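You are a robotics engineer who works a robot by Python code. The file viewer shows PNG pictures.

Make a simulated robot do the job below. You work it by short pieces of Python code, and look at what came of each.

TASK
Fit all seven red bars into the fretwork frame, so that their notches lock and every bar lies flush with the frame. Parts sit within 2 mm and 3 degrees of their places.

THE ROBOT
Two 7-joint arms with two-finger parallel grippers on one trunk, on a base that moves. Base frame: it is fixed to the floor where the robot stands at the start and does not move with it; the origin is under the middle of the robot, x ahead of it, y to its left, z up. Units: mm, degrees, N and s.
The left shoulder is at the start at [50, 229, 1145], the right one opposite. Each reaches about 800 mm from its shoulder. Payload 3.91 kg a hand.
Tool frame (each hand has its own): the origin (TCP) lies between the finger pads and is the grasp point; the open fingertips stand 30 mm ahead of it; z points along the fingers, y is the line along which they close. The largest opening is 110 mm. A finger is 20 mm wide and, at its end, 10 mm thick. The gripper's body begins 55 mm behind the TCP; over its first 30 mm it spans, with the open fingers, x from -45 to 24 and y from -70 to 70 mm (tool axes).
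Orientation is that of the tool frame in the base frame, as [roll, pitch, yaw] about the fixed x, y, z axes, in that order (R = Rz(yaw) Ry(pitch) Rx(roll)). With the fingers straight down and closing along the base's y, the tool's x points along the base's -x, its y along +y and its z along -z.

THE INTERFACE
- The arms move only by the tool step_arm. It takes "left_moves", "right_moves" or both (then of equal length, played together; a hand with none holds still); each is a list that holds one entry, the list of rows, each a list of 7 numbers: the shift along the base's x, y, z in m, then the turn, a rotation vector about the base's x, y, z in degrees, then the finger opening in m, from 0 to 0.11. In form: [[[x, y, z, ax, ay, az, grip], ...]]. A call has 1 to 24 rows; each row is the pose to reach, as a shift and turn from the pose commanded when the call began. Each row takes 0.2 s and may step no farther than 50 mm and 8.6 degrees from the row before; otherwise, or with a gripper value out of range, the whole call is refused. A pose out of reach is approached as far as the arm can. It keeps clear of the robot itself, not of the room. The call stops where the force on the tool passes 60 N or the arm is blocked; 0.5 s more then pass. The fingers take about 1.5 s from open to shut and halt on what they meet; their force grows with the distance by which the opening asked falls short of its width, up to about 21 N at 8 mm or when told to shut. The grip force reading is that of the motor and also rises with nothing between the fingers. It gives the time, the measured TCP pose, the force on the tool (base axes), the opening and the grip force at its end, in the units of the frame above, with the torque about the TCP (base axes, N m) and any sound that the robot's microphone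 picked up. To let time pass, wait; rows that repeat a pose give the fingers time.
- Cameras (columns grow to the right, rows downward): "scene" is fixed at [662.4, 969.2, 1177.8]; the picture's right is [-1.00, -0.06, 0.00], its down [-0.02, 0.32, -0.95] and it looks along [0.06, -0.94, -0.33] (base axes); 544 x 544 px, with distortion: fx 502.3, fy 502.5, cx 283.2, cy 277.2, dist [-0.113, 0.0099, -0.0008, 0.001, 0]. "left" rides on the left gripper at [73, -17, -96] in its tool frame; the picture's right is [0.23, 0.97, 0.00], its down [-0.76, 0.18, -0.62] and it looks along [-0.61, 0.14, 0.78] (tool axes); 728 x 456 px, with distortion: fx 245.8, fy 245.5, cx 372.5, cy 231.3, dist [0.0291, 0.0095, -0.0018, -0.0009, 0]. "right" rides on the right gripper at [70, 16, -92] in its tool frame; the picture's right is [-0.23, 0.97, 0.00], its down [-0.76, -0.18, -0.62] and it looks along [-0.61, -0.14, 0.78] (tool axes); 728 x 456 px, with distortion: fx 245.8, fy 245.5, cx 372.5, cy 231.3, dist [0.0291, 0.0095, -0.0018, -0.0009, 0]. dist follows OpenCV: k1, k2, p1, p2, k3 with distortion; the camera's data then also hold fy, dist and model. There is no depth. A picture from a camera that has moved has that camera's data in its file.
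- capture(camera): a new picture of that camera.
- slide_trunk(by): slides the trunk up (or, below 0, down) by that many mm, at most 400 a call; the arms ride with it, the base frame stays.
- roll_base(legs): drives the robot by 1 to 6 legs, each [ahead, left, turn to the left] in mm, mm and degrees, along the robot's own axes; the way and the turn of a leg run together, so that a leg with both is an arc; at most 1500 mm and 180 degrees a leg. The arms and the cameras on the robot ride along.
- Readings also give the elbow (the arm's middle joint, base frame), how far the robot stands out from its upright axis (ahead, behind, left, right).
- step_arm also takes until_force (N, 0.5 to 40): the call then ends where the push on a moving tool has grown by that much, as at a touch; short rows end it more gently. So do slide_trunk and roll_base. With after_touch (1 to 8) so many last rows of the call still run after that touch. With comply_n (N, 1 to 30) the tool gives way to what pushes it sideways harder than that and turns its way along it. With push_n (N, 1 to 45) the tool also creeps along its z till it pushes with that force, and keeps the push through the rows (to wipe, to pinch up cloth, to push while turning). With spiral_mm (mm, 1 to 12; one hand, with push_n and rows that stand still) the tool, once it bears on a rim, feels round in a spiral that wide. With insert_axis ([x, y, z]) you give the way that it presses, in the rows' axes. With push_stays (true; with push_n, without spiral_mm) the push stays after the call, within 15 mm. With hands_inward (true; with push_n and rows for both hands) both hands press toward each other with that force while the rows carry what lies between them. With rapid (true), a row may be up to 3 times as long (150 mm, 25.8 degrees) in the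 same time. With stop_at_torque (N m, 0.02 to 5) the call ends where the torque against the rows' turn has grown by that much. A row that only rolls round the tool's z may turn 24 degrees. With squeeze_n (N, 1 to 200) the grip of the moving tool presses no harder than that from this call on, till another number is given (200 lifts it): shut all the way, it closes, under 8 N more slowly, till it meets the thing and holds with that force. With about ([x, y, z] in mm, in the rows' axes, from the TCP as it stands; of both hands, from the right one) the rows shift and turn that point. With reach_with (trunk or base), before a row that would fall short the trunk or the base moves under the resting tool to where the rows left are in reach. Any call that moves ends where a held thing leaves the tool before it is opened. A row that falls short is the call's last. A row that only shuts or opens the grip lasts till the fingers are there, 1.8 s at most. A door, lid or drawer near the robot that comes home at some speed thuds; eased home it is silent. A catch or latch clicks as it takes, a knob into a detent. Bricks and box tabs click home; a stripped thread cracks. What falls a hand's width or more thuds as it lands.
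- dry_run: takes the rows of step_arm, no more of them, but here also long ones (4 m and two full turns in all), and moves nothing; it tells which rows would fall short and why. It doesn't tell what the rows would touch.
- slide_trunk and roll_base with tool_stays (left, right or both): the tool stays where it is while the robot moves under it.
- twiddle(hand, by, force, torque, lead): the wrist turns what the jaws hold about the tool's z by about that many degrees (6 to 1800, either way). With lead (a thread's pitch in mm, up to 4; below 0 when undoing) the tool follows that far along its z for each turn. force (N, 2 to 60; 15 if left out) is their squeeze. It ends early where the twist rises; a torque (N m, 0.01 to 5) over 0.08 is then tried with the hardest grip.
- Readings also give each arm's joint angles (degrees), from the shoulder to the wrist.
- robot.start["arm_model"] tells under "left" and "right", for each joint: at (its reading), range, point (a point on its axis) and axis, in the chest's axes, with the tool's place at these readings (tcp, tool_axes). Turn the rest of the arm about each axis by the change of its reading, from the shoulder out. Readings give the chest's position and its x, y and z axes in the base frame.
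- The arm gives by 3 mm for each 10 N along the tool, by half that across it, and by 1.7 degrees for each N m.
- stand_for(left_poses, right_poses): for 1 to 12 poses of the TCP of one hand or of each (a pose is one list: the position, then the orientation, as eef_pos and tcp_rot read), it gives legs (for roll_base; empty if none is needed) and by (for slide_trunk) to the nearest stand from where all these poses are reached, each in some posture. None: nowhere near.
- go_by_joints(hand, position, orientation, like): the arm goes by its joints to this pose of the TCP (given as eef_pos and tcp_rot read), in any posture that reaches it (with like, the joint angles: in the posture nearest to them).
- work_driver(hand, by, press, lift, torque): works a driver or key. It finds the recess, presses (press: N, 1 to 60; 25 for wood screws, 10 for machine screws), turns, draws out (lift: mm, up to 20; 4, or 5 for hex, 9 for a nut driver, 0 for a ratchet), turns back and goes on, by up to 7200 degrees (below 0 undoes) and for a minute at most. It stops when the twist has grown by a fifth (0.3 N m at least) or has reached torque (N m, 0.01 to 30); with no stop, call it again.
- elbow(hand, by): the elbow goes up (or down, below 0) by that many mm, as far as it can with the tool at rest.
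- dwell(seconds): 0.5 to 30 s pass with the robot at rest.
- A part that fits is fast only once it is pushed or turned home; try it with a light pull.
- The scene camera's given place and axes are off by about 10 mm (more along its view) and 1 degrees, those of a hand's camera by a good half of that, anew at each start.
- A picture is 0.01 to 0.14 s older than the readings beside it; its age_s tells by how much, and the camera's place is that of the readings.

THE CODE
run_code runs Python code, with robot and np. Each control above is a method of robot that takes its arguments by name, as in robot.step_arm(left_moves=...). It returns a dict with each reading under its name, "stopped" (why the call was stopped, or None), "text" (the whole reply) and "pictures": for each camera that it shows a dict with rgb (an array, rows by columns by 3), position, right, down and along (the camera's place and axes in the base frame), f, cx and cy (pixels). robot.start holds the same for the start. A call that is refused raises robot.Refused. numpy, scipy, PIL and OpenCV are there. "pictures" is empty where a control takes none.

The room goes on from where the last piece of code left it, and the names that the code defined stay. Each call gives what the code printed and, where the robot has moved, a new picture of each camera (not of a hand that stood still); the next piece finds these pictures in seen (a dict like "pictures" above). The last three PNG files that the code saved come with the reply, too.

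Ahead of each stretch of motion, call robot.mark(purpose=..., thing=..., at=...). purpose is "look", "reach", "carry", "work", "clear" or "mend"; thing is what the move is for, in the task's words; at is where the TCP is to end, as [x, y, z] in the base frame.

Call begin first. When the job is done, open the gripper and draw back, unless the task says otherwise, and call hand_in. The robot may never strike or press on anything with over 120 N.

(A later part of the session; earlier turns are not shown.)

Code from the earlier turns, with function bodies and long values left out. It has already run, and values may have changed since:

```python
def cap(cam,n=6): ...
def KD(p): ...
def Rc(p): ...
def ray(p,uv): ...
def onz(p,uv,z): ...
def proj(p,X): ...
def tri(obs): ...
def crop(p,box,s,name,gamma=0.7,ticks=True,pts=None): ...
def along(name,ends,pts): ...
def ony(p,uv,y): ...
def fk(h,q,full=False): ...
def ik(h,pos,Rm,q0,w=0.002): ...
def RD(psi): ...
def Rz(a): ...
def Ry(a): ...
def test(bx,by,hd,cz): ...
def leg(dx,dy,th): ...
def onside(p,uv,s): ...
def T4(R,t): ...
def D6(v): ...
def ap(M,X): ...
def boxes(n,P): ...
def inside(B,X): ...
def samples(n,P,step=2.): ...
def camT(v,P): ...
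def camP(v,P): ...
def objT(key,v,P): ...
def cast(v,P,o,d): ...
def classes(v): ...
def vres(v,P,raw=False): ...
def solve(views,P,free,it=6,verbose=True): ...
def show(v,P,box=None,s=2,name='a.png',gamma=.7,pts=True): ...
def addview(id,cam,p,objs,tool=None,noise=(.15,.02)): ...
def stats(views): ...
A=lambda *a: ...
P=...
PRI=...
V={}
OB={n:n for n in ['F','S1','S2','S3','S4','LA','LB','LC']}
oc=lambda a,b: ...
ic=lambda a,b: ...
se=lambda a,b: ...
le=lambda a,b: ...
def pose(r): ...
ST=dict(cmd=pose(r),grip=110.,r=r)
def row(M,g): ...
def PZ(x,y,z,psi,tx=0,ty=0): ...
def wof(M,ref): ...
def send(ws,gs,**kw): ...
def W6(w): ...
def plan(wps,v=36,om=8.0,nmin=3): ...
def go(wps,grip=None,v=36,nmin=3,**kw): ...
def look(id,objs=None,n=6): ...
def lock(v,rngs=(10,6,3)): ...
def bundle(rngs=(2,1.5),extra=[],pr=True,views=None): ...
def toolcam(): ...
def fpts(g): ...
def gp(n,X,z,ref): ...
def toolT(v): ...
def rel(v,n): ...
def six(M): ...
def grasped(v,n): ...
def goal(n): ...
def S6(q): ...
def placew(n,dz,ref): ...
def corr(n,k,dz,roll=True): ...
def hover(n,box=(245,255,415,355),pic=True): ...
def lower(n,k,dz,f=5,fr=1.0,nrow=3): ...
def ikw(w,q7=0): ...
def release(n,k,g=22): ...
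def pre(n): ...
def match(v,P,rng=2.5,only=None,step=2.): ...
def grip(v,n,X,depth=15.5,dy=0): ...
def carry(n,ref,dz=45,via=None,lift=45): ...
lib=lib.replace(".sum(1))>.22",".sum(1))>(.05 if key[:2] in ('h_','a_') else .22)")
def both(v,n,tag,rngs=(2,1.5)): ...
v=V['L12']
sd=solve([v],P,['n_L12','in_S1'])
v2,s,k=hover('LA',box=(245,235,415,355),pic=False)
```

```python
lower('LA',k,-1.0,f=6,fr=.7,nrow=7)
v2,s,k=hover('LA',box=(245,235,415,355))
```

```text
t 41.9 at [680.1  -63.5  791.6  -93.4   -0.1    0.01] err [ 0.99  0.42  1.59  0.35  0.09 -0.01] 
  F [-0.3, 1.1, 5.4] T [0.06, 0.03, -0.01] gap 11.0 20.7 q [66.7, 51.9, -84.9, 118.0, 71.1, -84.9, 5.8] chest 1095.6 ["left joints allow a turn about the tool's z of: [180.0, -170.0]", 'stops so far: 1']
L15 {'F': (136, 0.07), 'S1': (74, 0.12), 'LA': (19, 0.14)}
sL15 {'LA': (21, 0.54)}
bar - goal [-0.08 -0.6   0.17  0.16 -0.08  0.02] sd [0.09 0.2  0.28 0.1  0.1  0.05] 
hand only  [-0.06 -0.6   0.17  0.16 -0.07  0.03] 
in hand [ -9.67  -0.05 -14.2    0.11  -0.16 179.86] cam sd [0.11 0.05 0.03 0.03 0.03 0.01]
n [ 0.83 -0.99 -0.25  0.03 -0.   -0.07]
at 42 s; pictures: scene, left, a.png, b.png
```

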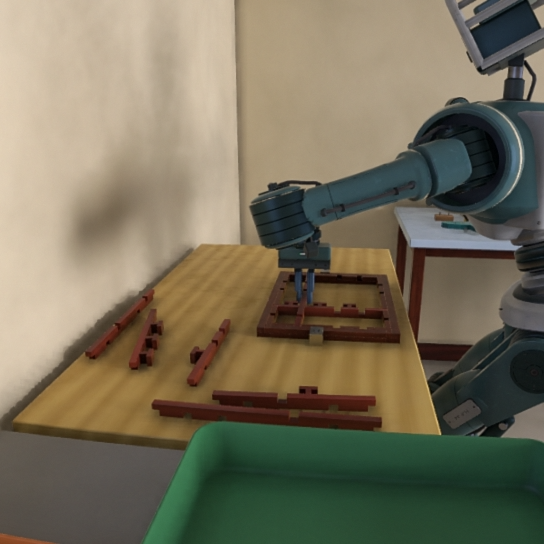

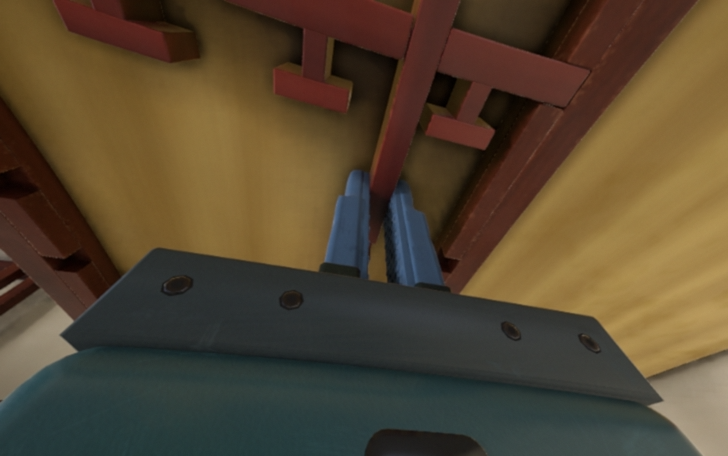

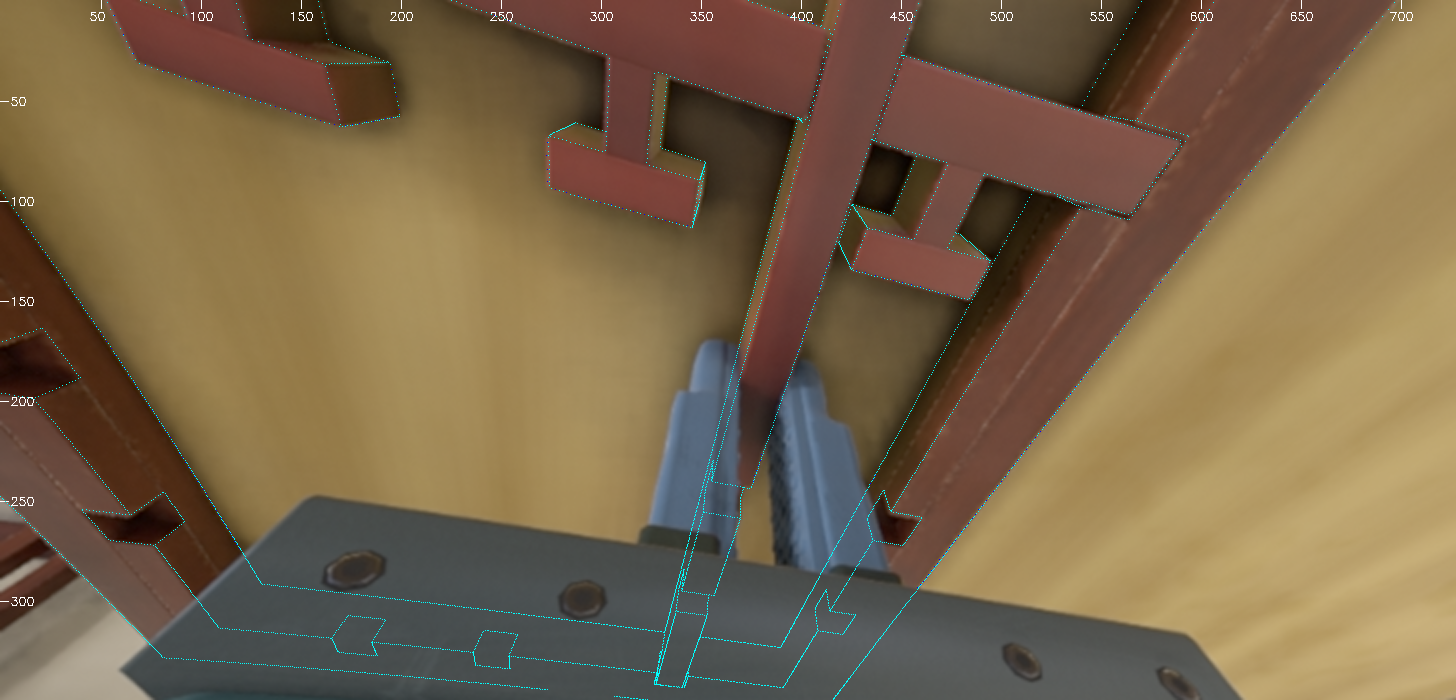

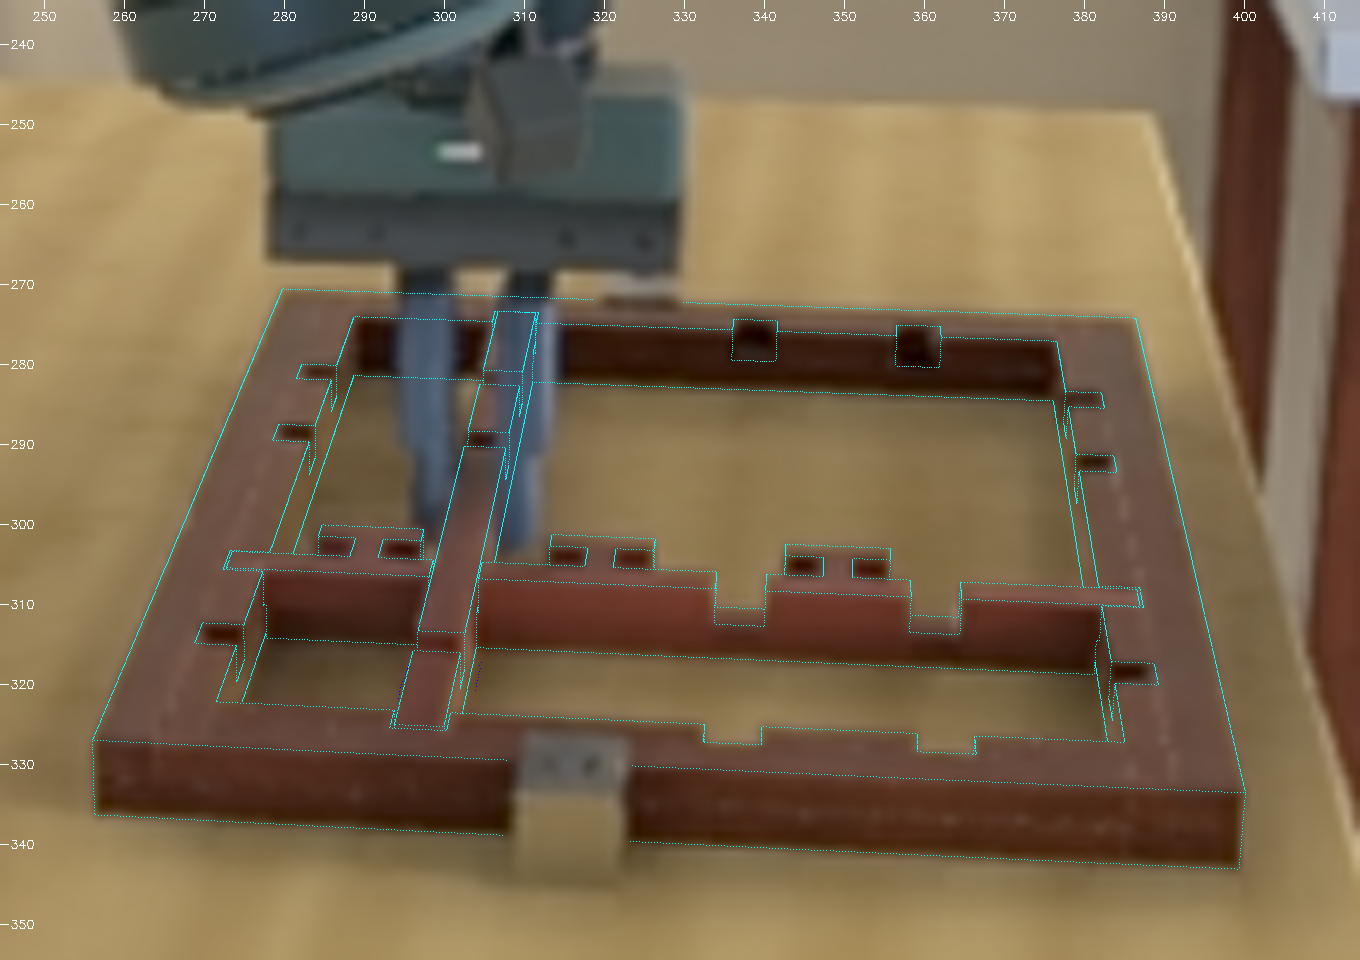

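```python
release('LA',k,24)
w=gp('S2',-8,826,-94)
robot.mark(purpose='reach',thing='second short red bar',at=[float(w[0]),float(w[1]),792])
go([ST['w']+[0,0,40,0,0,0],w+[0,0,16,0,0,0],w])
v=pre('S2')
```

```text
t 42.6 at [679.9  -63.   791.   -93.4   -0.09   0.11] err [ 0.73  0.32 -0.33  0.35  0.1   0.09] 
  F [0.8, 0.2, -0.2] T [-0.01, 0.03, 0.01] gap 24.0 0.0 q [66.6, 52.1, -84.9, 118.1, 71.1, -84.8, 5.8] chest 1095.4 ["left joints allow a turn about the tool's z of: [180.0, -170.0]", 'stops so far: 1']
t 45.7 at [839.2  189.9  827.7  -94.6   -0.28   0.22] err [ 1.14  1.08  1.7   0.14 -0.28  0.22] 
  F [-0.6, 0.8, -1.0] T [0.0, -0.02, 0.0] gap 24.0 0.1 q [65.6, 87.2, -78.5, 99.2, 87.1, -77.4, -49.4] chest 1094.2 ["left joints allow a turn about the tool's z of: [120.0, -220.0]", 'stops so far: 1']
L16 own offset [ 2.55  0.05  0.81 -0.    0.08  0.03]
L16 {'F': (117, 0.12), 'S1': (58, 0.13), 'S2': (101, 0.12), 'S4': (207, 0.18), 'LB': (150, 0.18)}
tip in bar [  -6.97   -2.28   19.41 -179.77    0.33    0.21]
at 46 s; pictures: scene, left, a.png
```

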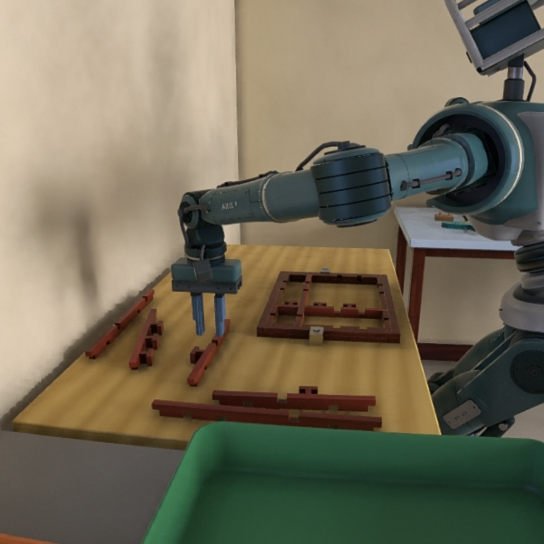

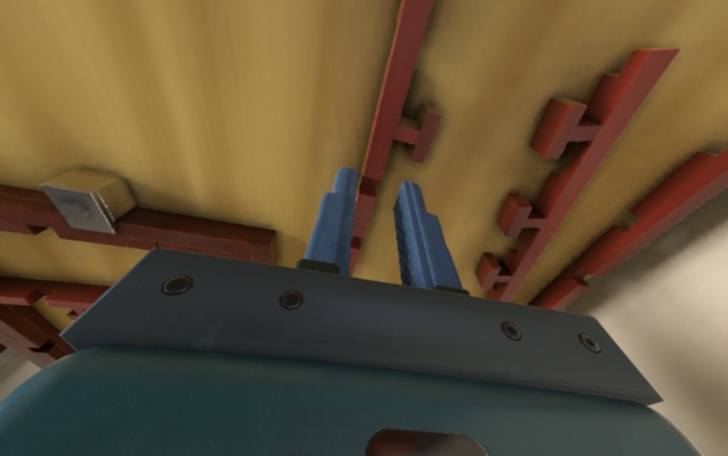

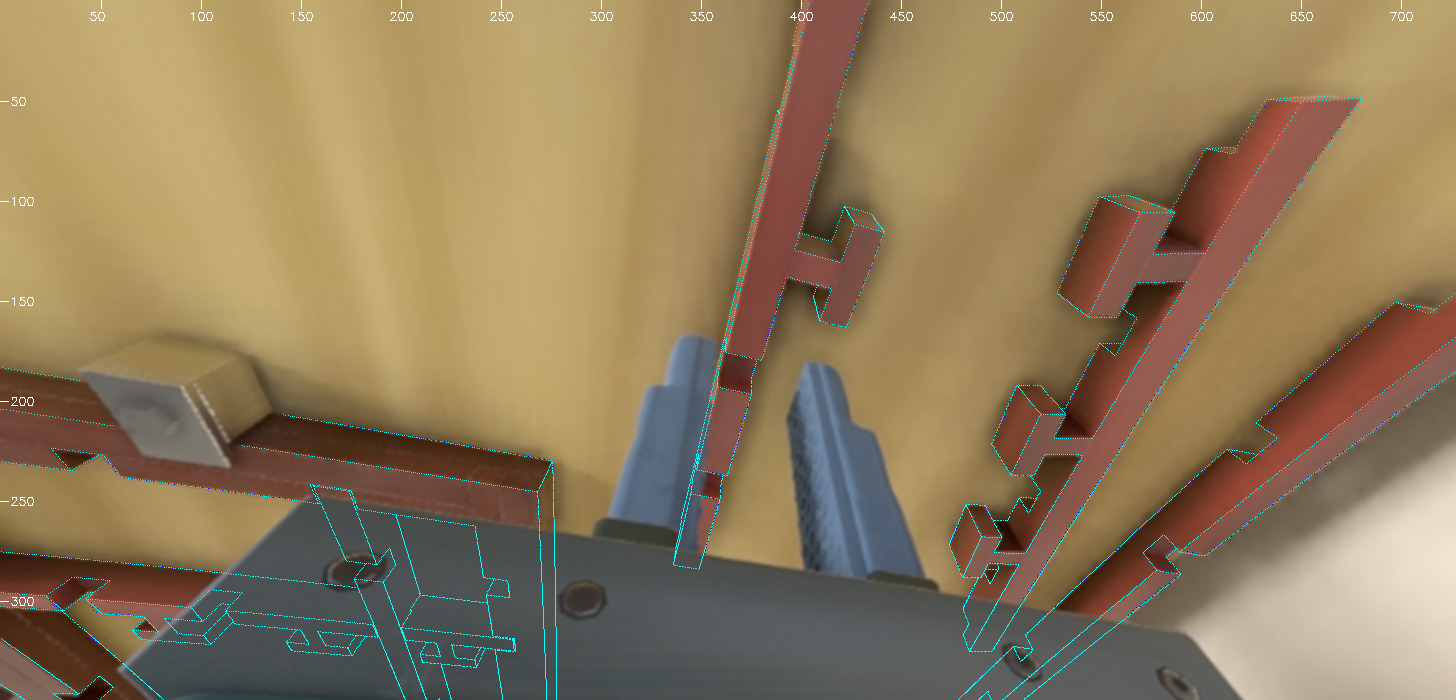

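```python
sd=bundle(pr=False);print(P['shape'],P['xs'],P['ys'],P['mount_left'],P['intr_left']);print(rel(v,'S2'))
v=grip(v,'S2',-7.5)
```

```text
[108.12 150.    25.75  19.32  10.54  13.37  11.82 235.89 320.02  10.46  12.91   9.58   7.52  13.66  27.62   8.4 ] [-66.18 -16.1   58.13] [-96.01 -41.96  57.83 107.93] [-3.24 -0.15  4.4  -1.01  0.5  -0.45] [ 1.08 -0.33  0.03  0.03  0.77]
[  -7.19   -1.89   19.91 -179.82    0.28    0.2 ]
t 47.5 at [837.7  189.6  792.   -94.9    0.22   0.18] err [1.55 0.93 1.41 0.02 0.22 0.18] 
  F [0.0, -0.3, -0.2] T [0.05, 0.0, 0.01] gap 24.0 0.0 q [62.0, 85.3, -80.6, 97.6, 85.1, -72.2, -49.1] chest 1094.2 ["left joints allow a turn about the tool's z of: [120.0, -220.0]", 'stops so far: 1']
t 48.0 at [837.7  189.7  792.   -94.9    0.22   0.18] err [1.55 1.03 1.41 0.02 0.22 0.18] 
  F [0.1, 0.3, -0.1] T [0.05, -0.01, 0.04] gap 11.6 21.1 q [62.0, 85.3, -80.6, 97.6, 85.1, -72.2, -49.1] chest 1094.2 ['left_mean force: [-0.18, 0.06, 0.37]', 'right_mean force: [0.15, 0.14, 0.05]', "left joints allow a turn about the tool's z of: [120.0, -220.0]", 'stops so far: 1']
L17 {'F': (54, 0.12), 'S1': (34, 0.07), 'S2': (57, 0.17), 'S4': (158, 0.07), 'LB': (83, 0.17)}
moved [ 0.75 -0.13 -0.15] in hand [  -8.13    0.32  -13.78   -0.31    0.29 -179.82] n [ 0.09  0.95  0.74  0.09  0.11 -0.05]
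at 48 s; pictures: scene, left, a.png
```

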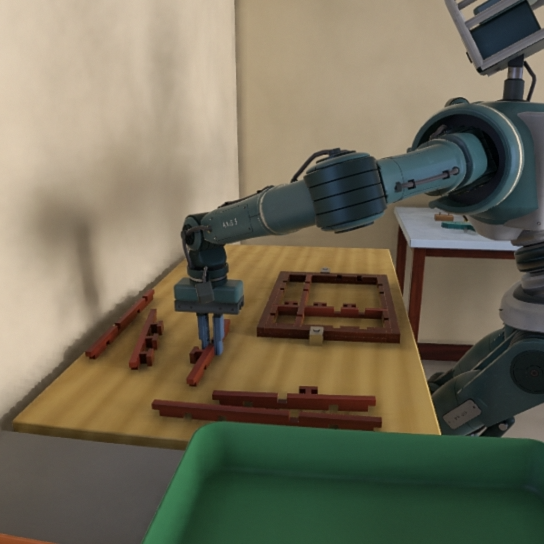

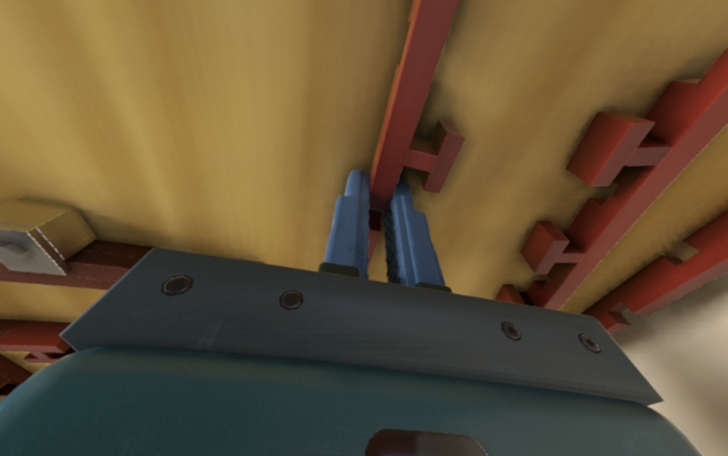

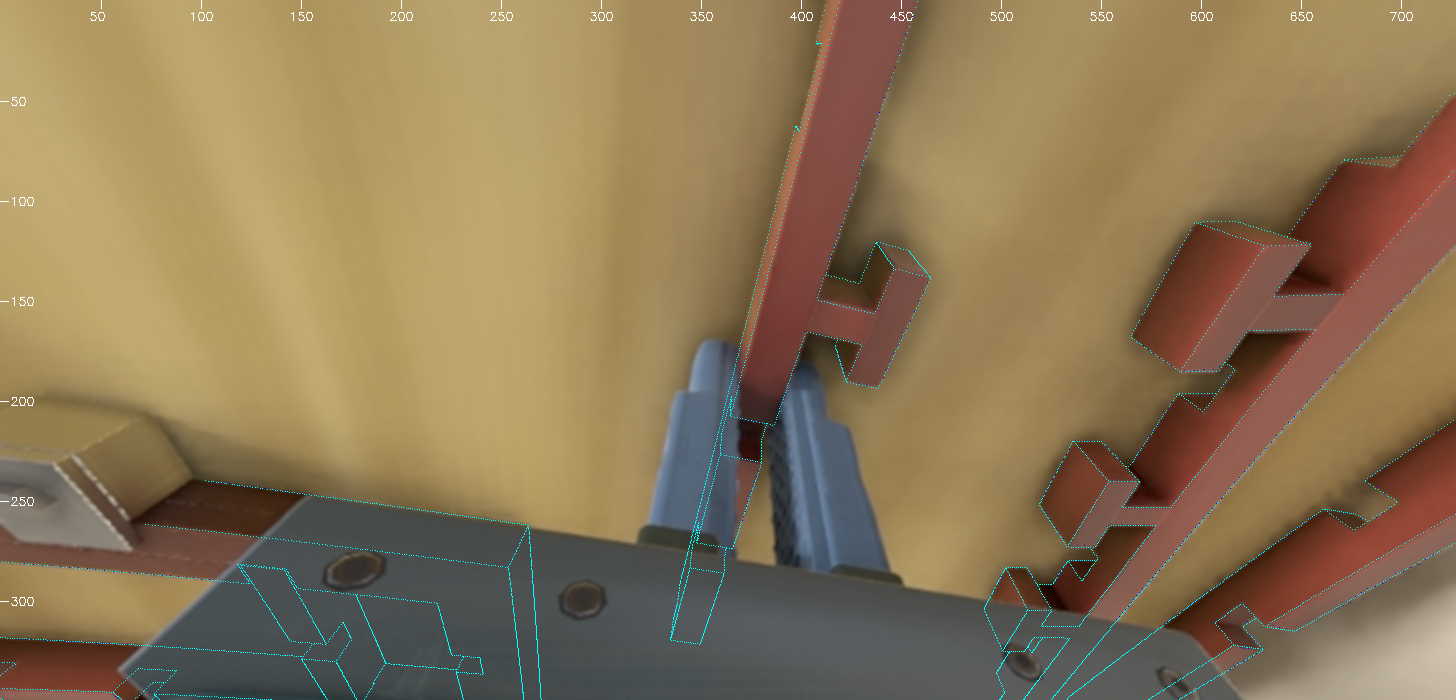

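```python
def carry(n,ref,dz=25,via=None,lift=45):
    PRI['h_'+n]=(P['h_'+n].copy(),[.25,.2,.25,.12,.12,.2])
    w=placew(n,dz,ref)-[1.8,.6,0,0,0,0]; w0=ST['w'].copy()
    robot.mark(purpose='carry',thing=('short' if n[0]=='S' else 'long')+' red bar',at=list(map(float,placew(n,0,ref)[:3])))
    mid=(w0+w)/2; mid[2]=862
    if via is not None: mid[:len(via)]=via
    return go([w0+[0,0,lift,0,0,0],mid,w+[0,0,16,0,0,0],w])
carry('S2',-184)
v2,s,k=hover('S2')
```

```text
t 52.3 at [ 606.8  -145.4   815.9  -183.6    -0.11   -0.19] err [ 0.55  0.3   0.32  0.27 -0.4   0.12] 
  F [-1.3, 0.9, -0.6] T [0.02, 0.02, 0.03] gap 11.5 21.2 q [72.3, 33.4, -87.9, 117.0, 73.1, -90.0, -67.3] chest 1094.7 ["left joints allow a turn about the tool's z of: [100.0, -250.0]", 'stops so far: 1']
L18 {'F': (202, 0.07), 'S1': (118, 0.27), 'S2': (86, 0.17), 'LA': (71, 0.27)}
sL18 {'S2': (70, 0.12)}
bar - goal [-0.06  0.59 25.08 -0.22  0.03  0.03] sd [0.07 0.06 0.12 0.09 0.08 0.04] 
hand only  [-0.05  0.62 25.2  -0.16  0.06  0.03] 
in hand [  -8.14    0.42  -13.93   -0.41    0.34 -179.88] cam sd [0.06 0.1  0.04 0.02 0.02 0.01]
n [ 0.08  0.39  0.26  0.09 -0.07  0.02]
at 52 s; pictures: scene, left, a.png, b.png
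```

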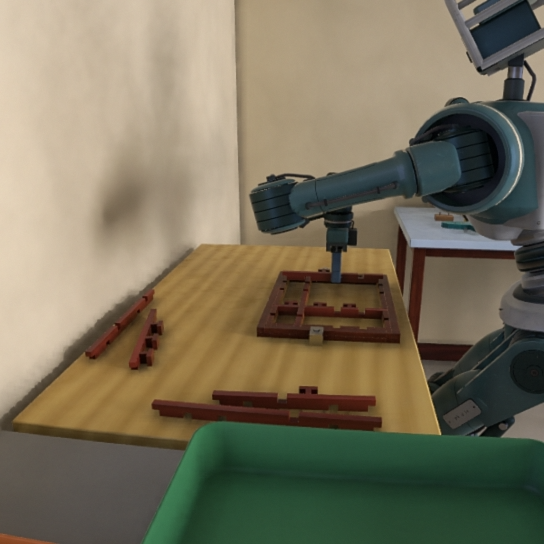

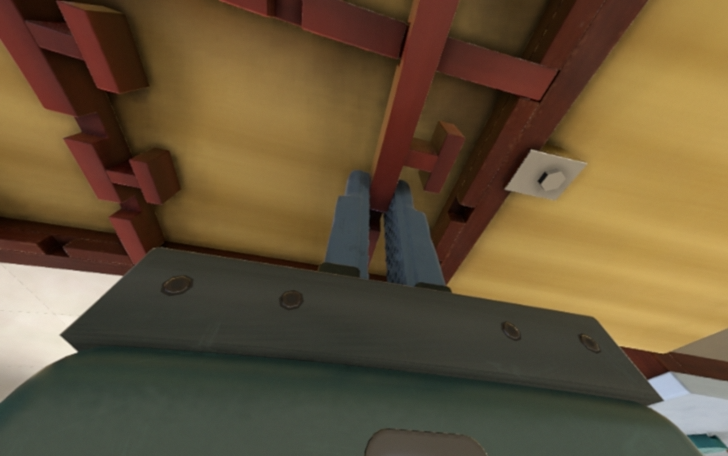

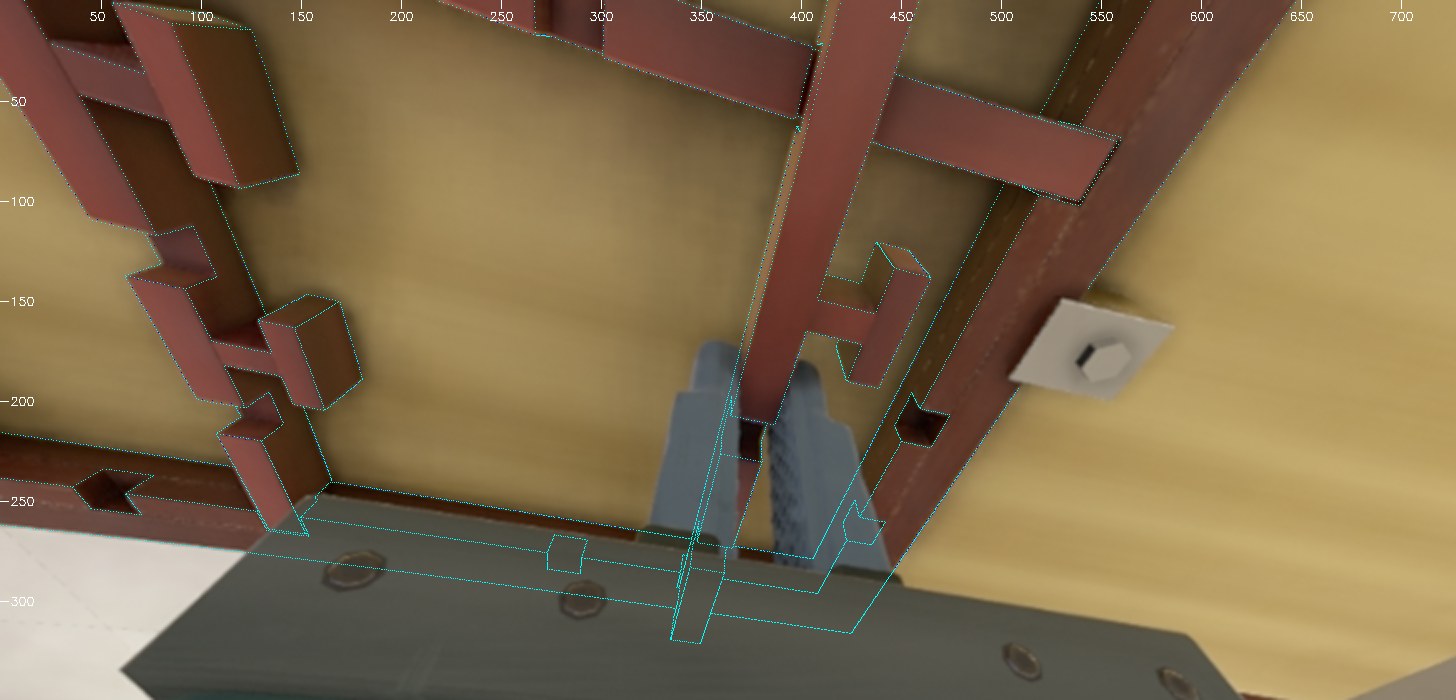

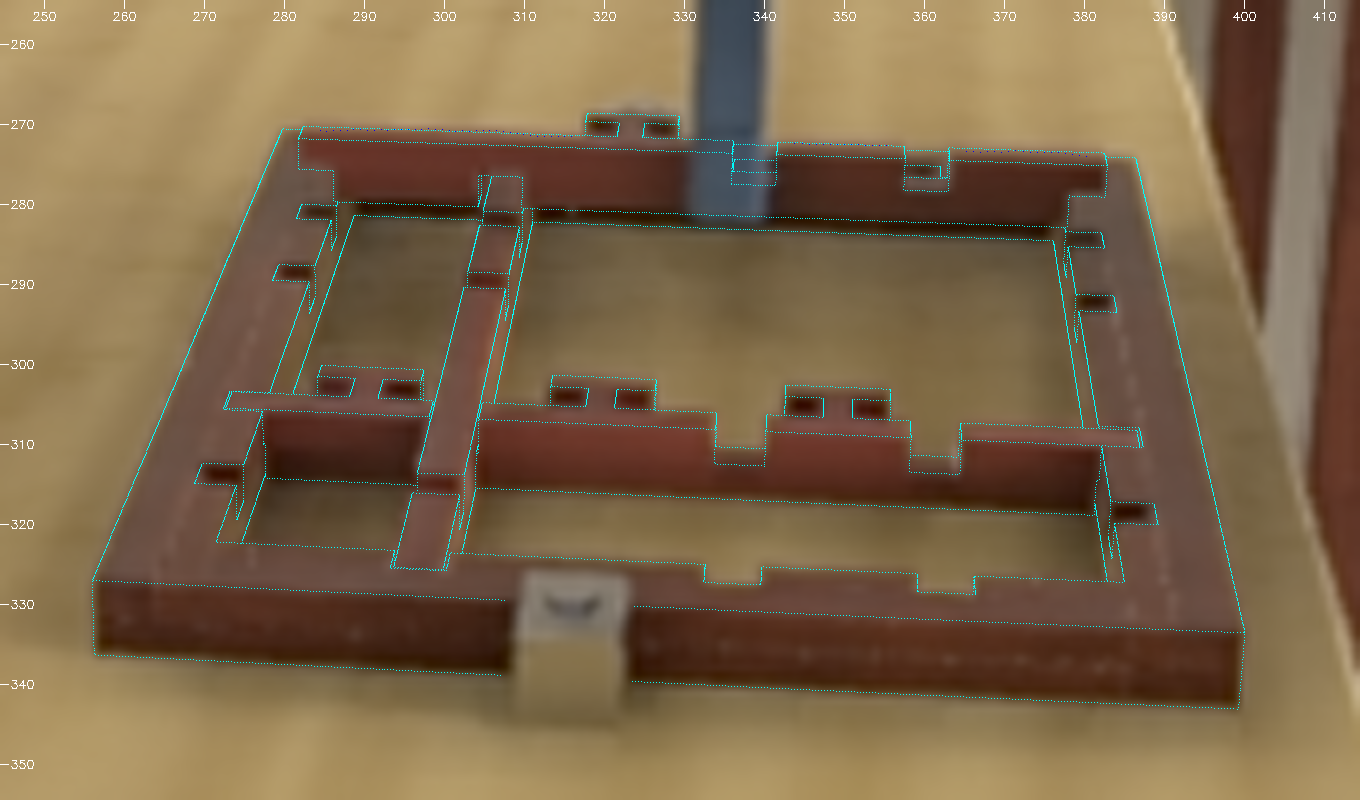

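```python
def both(v,n,tag,rngs=(2,1.5)):
    ins=[x for x in v['objs'].values() if x[:3]=='in_']
    for x in ins: PRI[x]=(goal(x[3:]),[.4,.4,.1,.1,.03,.12])
    for g in rngs: match(v,P,g);sd=solve([v],P,['n_'+v['id'],'h_'+n]+ins,it=8)
    for x in ins: print(x,(P[x]-goal(x[3:]))[[0,1,2,5]],sd[x][[0,1]])
    k='a_'+n+tag; P[k]=six(np.linalg.inv(objT('F',v,P))@objT(v['objs'][n],v,P)); PRI[k]=(P[k].copy(),[.2,.2,.3,.1,.1,.07])
    ob=dict(v['objs']);ob[n]=k; v2=dict(v);v2['objs']=ob;v2['m']={}
    s=dict(id='s'+v['id'],cam='scene',p=cap('scene',8),objs=ob,strict=False)
    for g in rngs:
        match(v2,P,g);match(s,P,g,only=[n]);sd=solve([v2,s] if n[0]=='S' else [v2],P,[k,'n_'+v['id']],it=8)
    stats([v2,s]);print('bar - goal',P[k]-goal(n),'sd',sd[k],'\nhand only ',PRI[k][0]-goal(n),'\nin hand',P['h_'+n],'cam sd',sd['n_'+v['id']])
    return v2,s,k
v2,s,k=both(V['L18'],'S2','x')
lower('S2',k,12.5,fr=.7)
v2,s,k=hover('S2',pic=False)
```

```text
in_S1 [ 0.26  0.31 -0.03 -0.01] [0.15 0.2 ]
in_LA [-0.16  0.09  0.02  0.07] [0.16 0.17]
L18 {'F': (201, 0.08), 'S1': (121, 0.17), 'S2': (86, 0.17), 'LA': (71, 0.17)}
sL18 {'S2': (70, 0.12)}
bar - goal [-0.11  0.73 25.14 -0.27  0.05  0.01] sd [0.07 0.06 0.12 0.09 0.08 0.04] 
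hand only  [-0.09  0.76 25.26 -0.21  0.09  0.  ] 
in hand [  -8.14    0.42  -13.93   -0.41    0.34 -179.88] cam sd [0.06 0.1  0.04 0.02 0.02 0.01]
t 53.4 at [ 608.2  -144.6   802.8  -183.6    -0.11   -0.09] err [ 1.91  1.62 -0.14  0.27 -0.39  0.26] 
  F [-1.0, 0.2, -1.4] T [-0.02, 0.01, -0.01] gap 11.5 20.2 q [71.0, 33.1, -88.9, 115.9, 71.5, -88.9, -67.7] chest 1094.6 ["left joints allow a turn about the tool's z of: [100.0, -250.0]", 'stops so far: 1']
in_S1 [ 0.25  0.37 -0.02  0.02] [0.17 0.2 ]
in_LA [-0.17  0.12  0.02  0.06] [0.19 0.19]
L19 {'F': (126, 0.07), 'S1': (105, 0.17), 'S2': (84, 0.37), 'LA': (58, 0.13)}
sL19 {'S2': (76, 0.49)}
bar - goal [ 0.19 -0.23 12.52 -0.22  0.26  0.06] sd [0.08 0.07 0.13 0.09 0.08 0.04] 
hand only  [-0.04 -0.38 11.82 -0.19  0.18  0.06] 
in hand [  -7.93    0.5   -14.06   -0.41    0.4  -179.88] cam sd [0.07 0.1  0.04 0.02 0.03 0.01]
n [ 0.12 -0.17 -1.13 -0.   -0.06 -0.04]
at 53 s; pictures: scene, left
```

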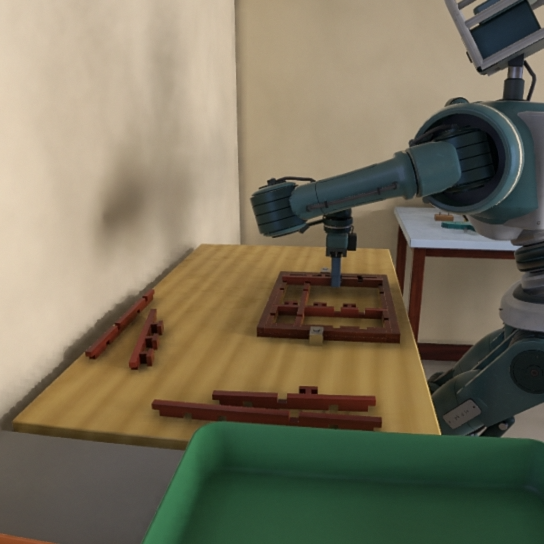

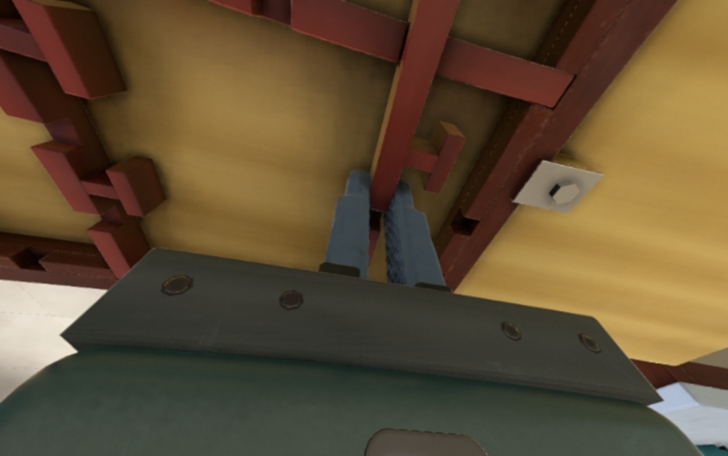

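```python
P[k][:]=PRI[k][0];P[k][4]=0.05
lower('S2',k,-1.2,f=6,fr=.5,nrow=7)
v2,s,k=hover('S2')
```

```text
t 55.3 at [ 607.2  -145.7   791.4  -183.8     0.09   -0.21] err [ 0.89  0.33  1.49  0.11 -0.2   0.17] 
  F [0.3, 0.3, 0.2] T [-0.05, -0.01, -0.03] gap 11.5 20.4 q [69.8, 32.9, -89.8, 115.2, 69.9, -87.7, -68.0] chest 1094.6 ["left joints allow a turn about the tool's z of: [110.0, -250.0]", 'stops so far: 1']
in_S1 [ 0.21  0.44 -0.03 -0.  ] [0.18 0.19]
in_LA [-0.4  -0.11  0.06 -0.08] [0.2  0.17]
L20 {'F': (118, 0.07), 'S1': (98, 0.13), 'S2': (47, 0.27), 'LA': (55, 0.17)}
sL20 {'S2': (80, 0.17)}
bar - goal [-1.03 -0.37 -0.26 -0.11  0.14  0.01] sd [0.1  0.07 0.13 0.1  0.09 0.05] 
hand only  [-1.02 -0.41 -0.38 -0.13  0.15  0.01] 
in hand [  -7.79    0.44  -13.9    -0.29    0.36 -179.89] cam sd [0.06 0.08 0.04 0.02 0.03 0.01]
n [ 1.03 -0.6   0.56 -0.02  0.04  0.05]
at 55 s; pictures: scene, left, a.png, b.png
```

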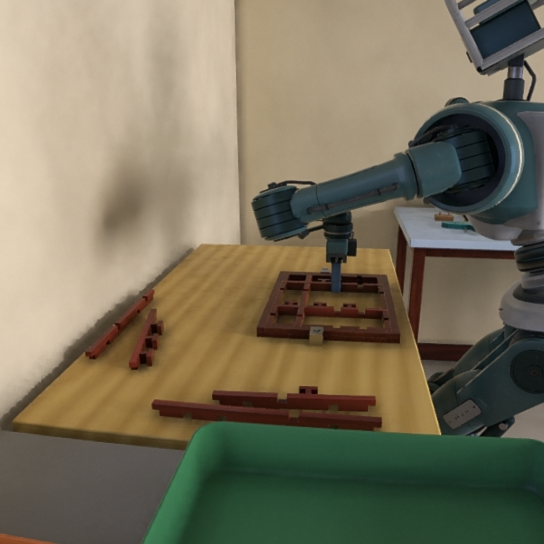

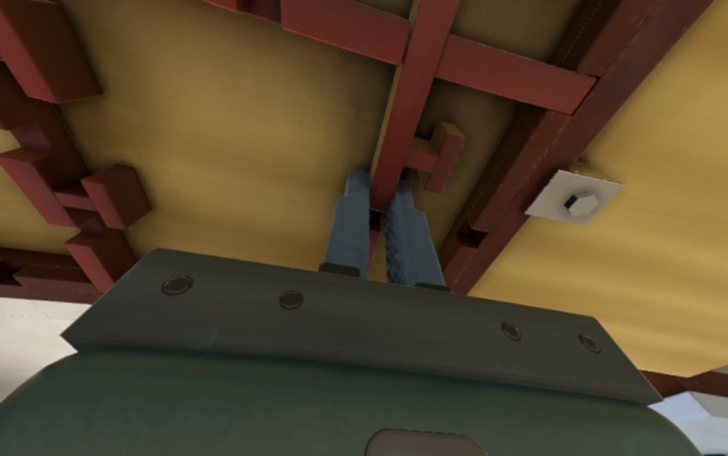

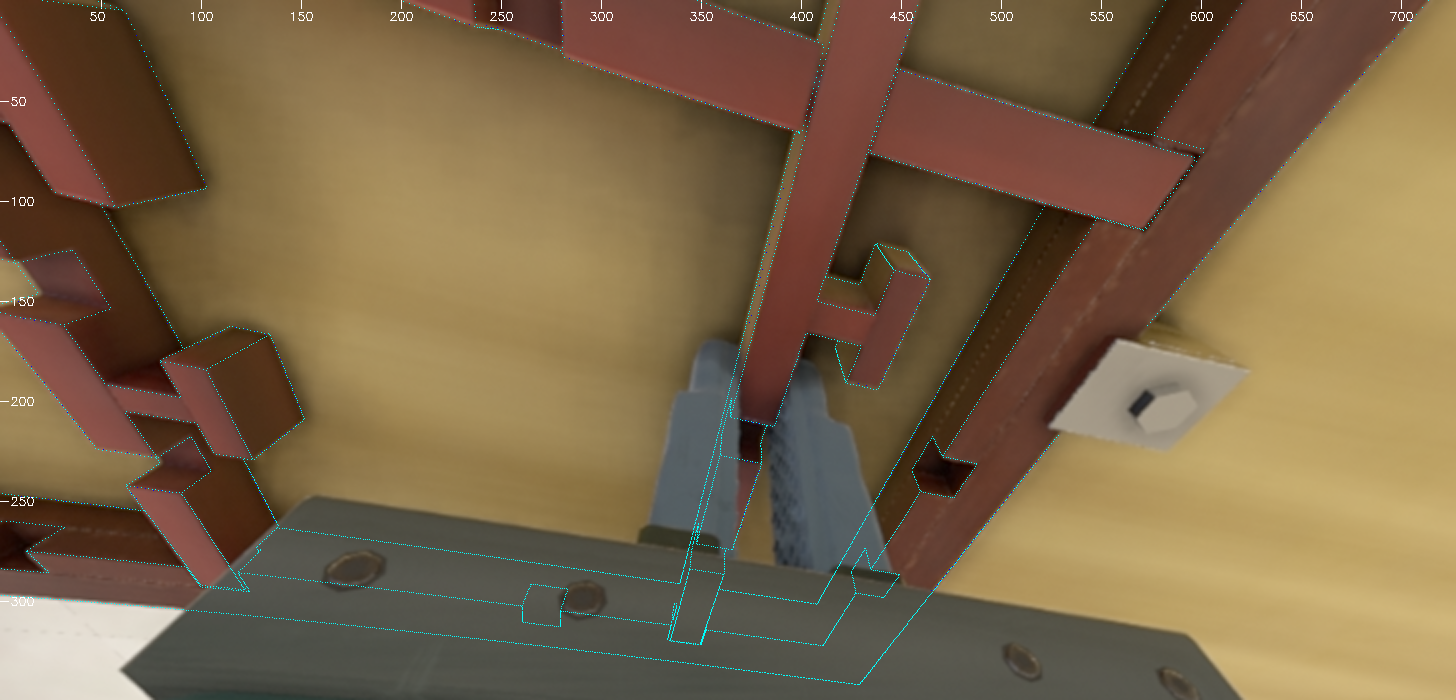

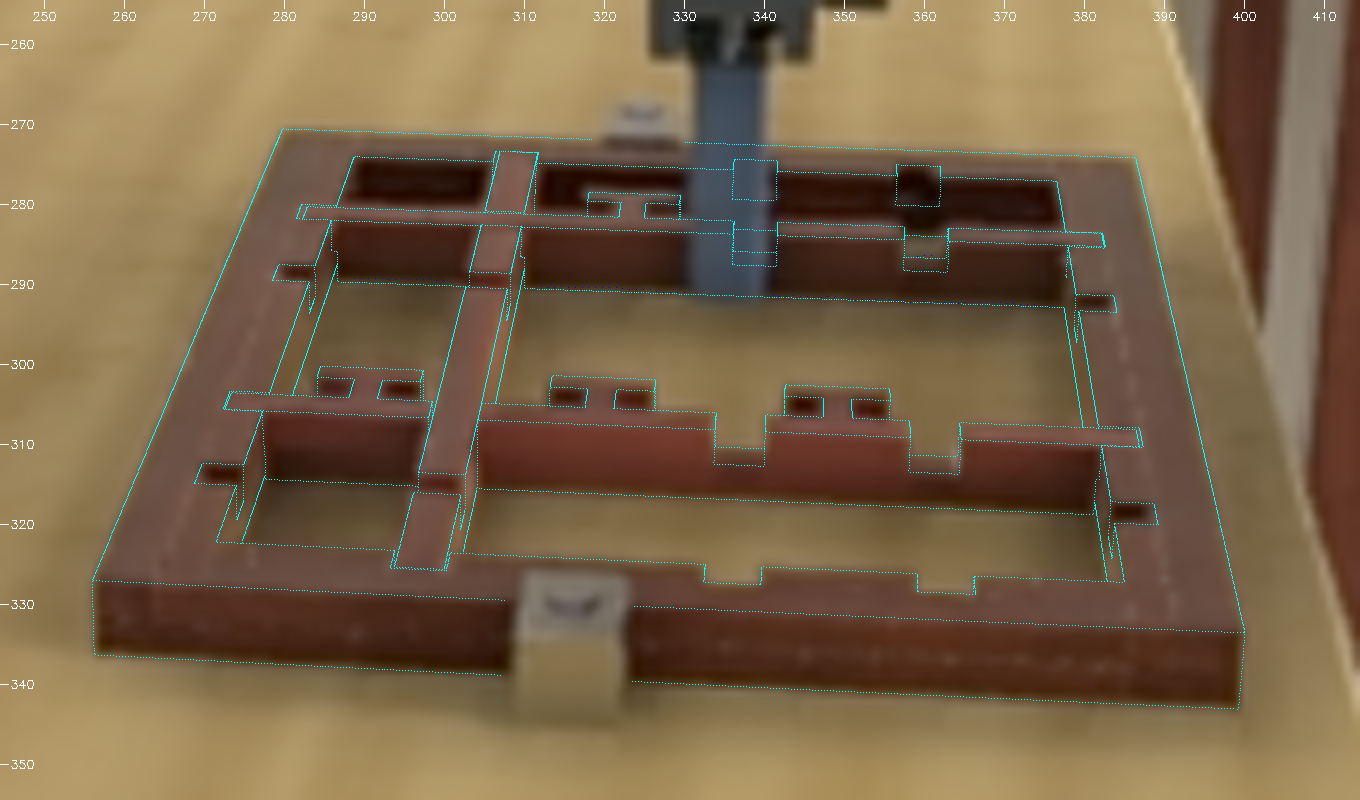

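```python
robot.mark(purpose='work',thing='second short red bar',at=list(map(float,ST['w'][:3]+[.8,.4,0])))
send([ST['w']+[.8,.4,0,0,0,0]],[0])
v2,s,k=hover('S2',pic=False)
cR0,cR1,cS=camP(V['R0'],P),camP(V['R1'],P),camP(V['S0'],P)
Fi=np.linalg.inv(objT('F',None,P))
f=lambda X: ap(Fi,np.atleast_2d(X))[:,:2].ravel()
print('baseboard',f(onz(cR1,[(365,264.5),(434,220)],0)),f(onz(cR0,[(293,238.7),(320,235.5)],0)))
d1=ray(cS,(240.5,240))[0];d2=ray(cR1,(365.3,281))[0];t=np.linalg.solve(np.c_[d1[:2],-d2[:2]],(cR1['position']-cS['position'])[:2]);print('corner',f(cS['position']+t[0]*d1))
print('floor line',f(onz(cR0,[(262,139),(430,109),(580,79),(725,45)],0)))
c=camP(V['L3'],P);print('table far edge',f(onz(c,[(650,87),(480,269)],757.3)));c=camP(V['L4'],P);print(f(onz(c,[(708,2),(521,300)],757.3)))
print('LB',f(A(*P['LB'][:2],0)),P['LB'],P['F'])
c=camP(V['S0'],P);print('gripper body',ony(c,[(278,260),(330.5,260)],-63+20))
```

```text
t 55.7 at [ 608.2  -144.9   790.5  -183.8    -0.01   -0.2 ] err [ 1.09  0.73  0.59  0.11 -0.3   0.17] 
  F [0.6, 0.2, -0.6] T [0.0, 0.07, -0.03] gap 11.5 21.0 q [69.8, 33.1, -89.8, 115.3, 69.8, -87.6, -68.2] chest 1094.6 ["left joints allow a turn about the tool's z of: [110.0, -250.0]", 'stops so far: 1']
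in_S1 [ 0.31  0.37 -0.02 -0.01] [0.17 0.18]
in_LA [-0.3  -0.09  0.08 -0.06] [0.19 0.17]
L21 {'F': (119, 0.07), 'S1': (100, 0.18), 'S2': (47, 0.23), 'LA': (60, 0.17)}
sL21 {'S2': (80, 0.12)}
bar - goal [-0.17  0.28 -0.41 -0.12  0.12 -0.04] sd [0.1  0.07 0.14 0.1  0.09 0.04] 
hand only  [-0.15  0.25 -0.49 -0.14  0.14 -0.04] 
in hand [  -7.86    0.44  -13.84   -0.29    0.36 -179.9 ] cam sd [0.06 0.08 0.04 0.02 0.03 0.01]
n [ 0.09 -0.11 -0.32 -0.09 -0.06 -0.05]
baseboard [  457.3  -1242.91   459.77  -700.98] [ 454.96 -971.07  457.59 -803.9 ]
corner [  460.1  -1238.45]
floor line [-130.83 -893.12 -133.49 -141.27 -133.43  429.57 -135.32  860.19]
table far edge [ 430.63   -4.24  434.44 -228.52]
[ 432.84  -63.18  434.1  -292.41]
LB [407.95 154.52] [1039.43   77.88  -92.72] [622.39 -50.09  -3.69]
gripper body [[735.89 -43.   861.78]
 [624.55 -43.   863.29]]
at 56 s; pictures: scene
```

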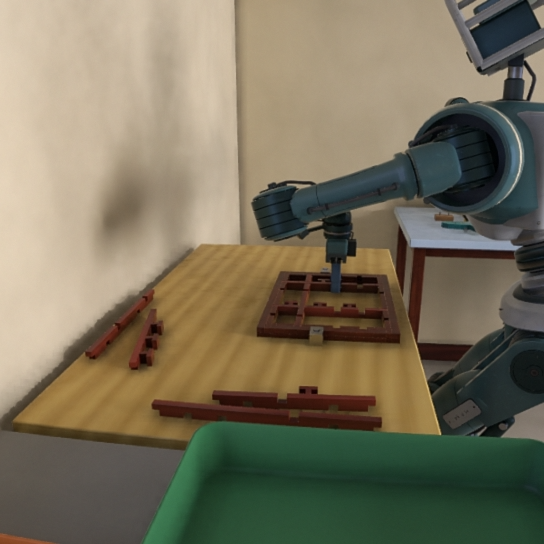

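```python
def opened(n,k,g):
    robot.mark(purpose='clear',thing='red bar in the frame',at=list(map(float,ST['w'][:3]+[0,0,40])))
    send([ST['w']],[g]); P['in_'+n]=goal(n);PRI['in_'+n]=(goal(n),[.4,.4,.1,.1,.03,.12]);OB[n]='in_'+n
ZT=P['ztop'][0]-20
wb=gp('LB',-14,0,-93);wb[4:]=-13*A(np.cos(np.radians(87.3)),np.sin(np.radians(87.3)));wb[2]=ZT+7.8
zt=PZ(*wb)[:3,2];wb[:3]-=30*zt;print(wb,zt)
wp=wb.copy();wp[:3]-=32*zt;wp[0]-=2
path=[ST['w']+[0,0,42,0,0,0],A(940,60,872,-100,-.5,-11.5),wp]
print(robot.dry_run(left_moves=[[row(PZ(*x),28) for x in list(plan(path))[::2]+[wp,wb]]])['text'])
opened('S2',k,22)
robot.mark(purpose='reach',thing='second long red bar',at=list(map(float,wb[:3])))
go(path,grip=28)
v=pre('LB')
S=cap('scene',6);crop(S,(70,170,270,380),5,'b.png')
```

```text
[1033.36   92.18  793.87  -92.72   -0.61  -12.99] [ 0.22 -0.01 -0.97]
every row is in reach
t 56.3 at [ 608.3  -144.9   790.5  -183.8     0.59   -0.14] err [1.19 0.73 0.59 0.11 0.31 0.23] 
  F [0.1, 0.2, -0.7] T [0.03, -0.03, 0.0] gap 22.3 0.1 q [69.9, 32.8, -89.8, 114.9, 70.1, -88.0, -68.2] chest 1094.7 ['left_mean force: [-0.11, -0.18, 0.01]', 'right_mean force: [0.15, 0.02, -0.12]', "left joints allow a turn about the tool's z of: [110.0, -250.0]", 'stops so far: 1']
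t 61.0 at [1024.4    94.    825.4   -92.89   -0.75  -12.88] err [ 0.23  1.48  0.35 -0.17 -0.14  0.11] 
  F [0.9, 0.0, 0.8] T [0.02, -0.01, 0.0] gap 28.7 0.1 q [73.2, 52.4, -75.2, 51.2, 74.9, -73.4, -60.7] chest 1095.0 ["left joints allow a turn about the tool's z of: [110.0, -230.0]", 'stops so far: 1']
L22 own offset [-0.01 -0.25 -0.11  0.06  0.14 -0.05]
L22 {'F': (3, 0.44), 'S4': (77, 0.12), 'LB': (136, 0.09)}
tip in bar [-15.14  -8.66  17.93  -0.14  12.71  -0.04]
at 61 s; pictures: scene, left, a.png, b.png
```

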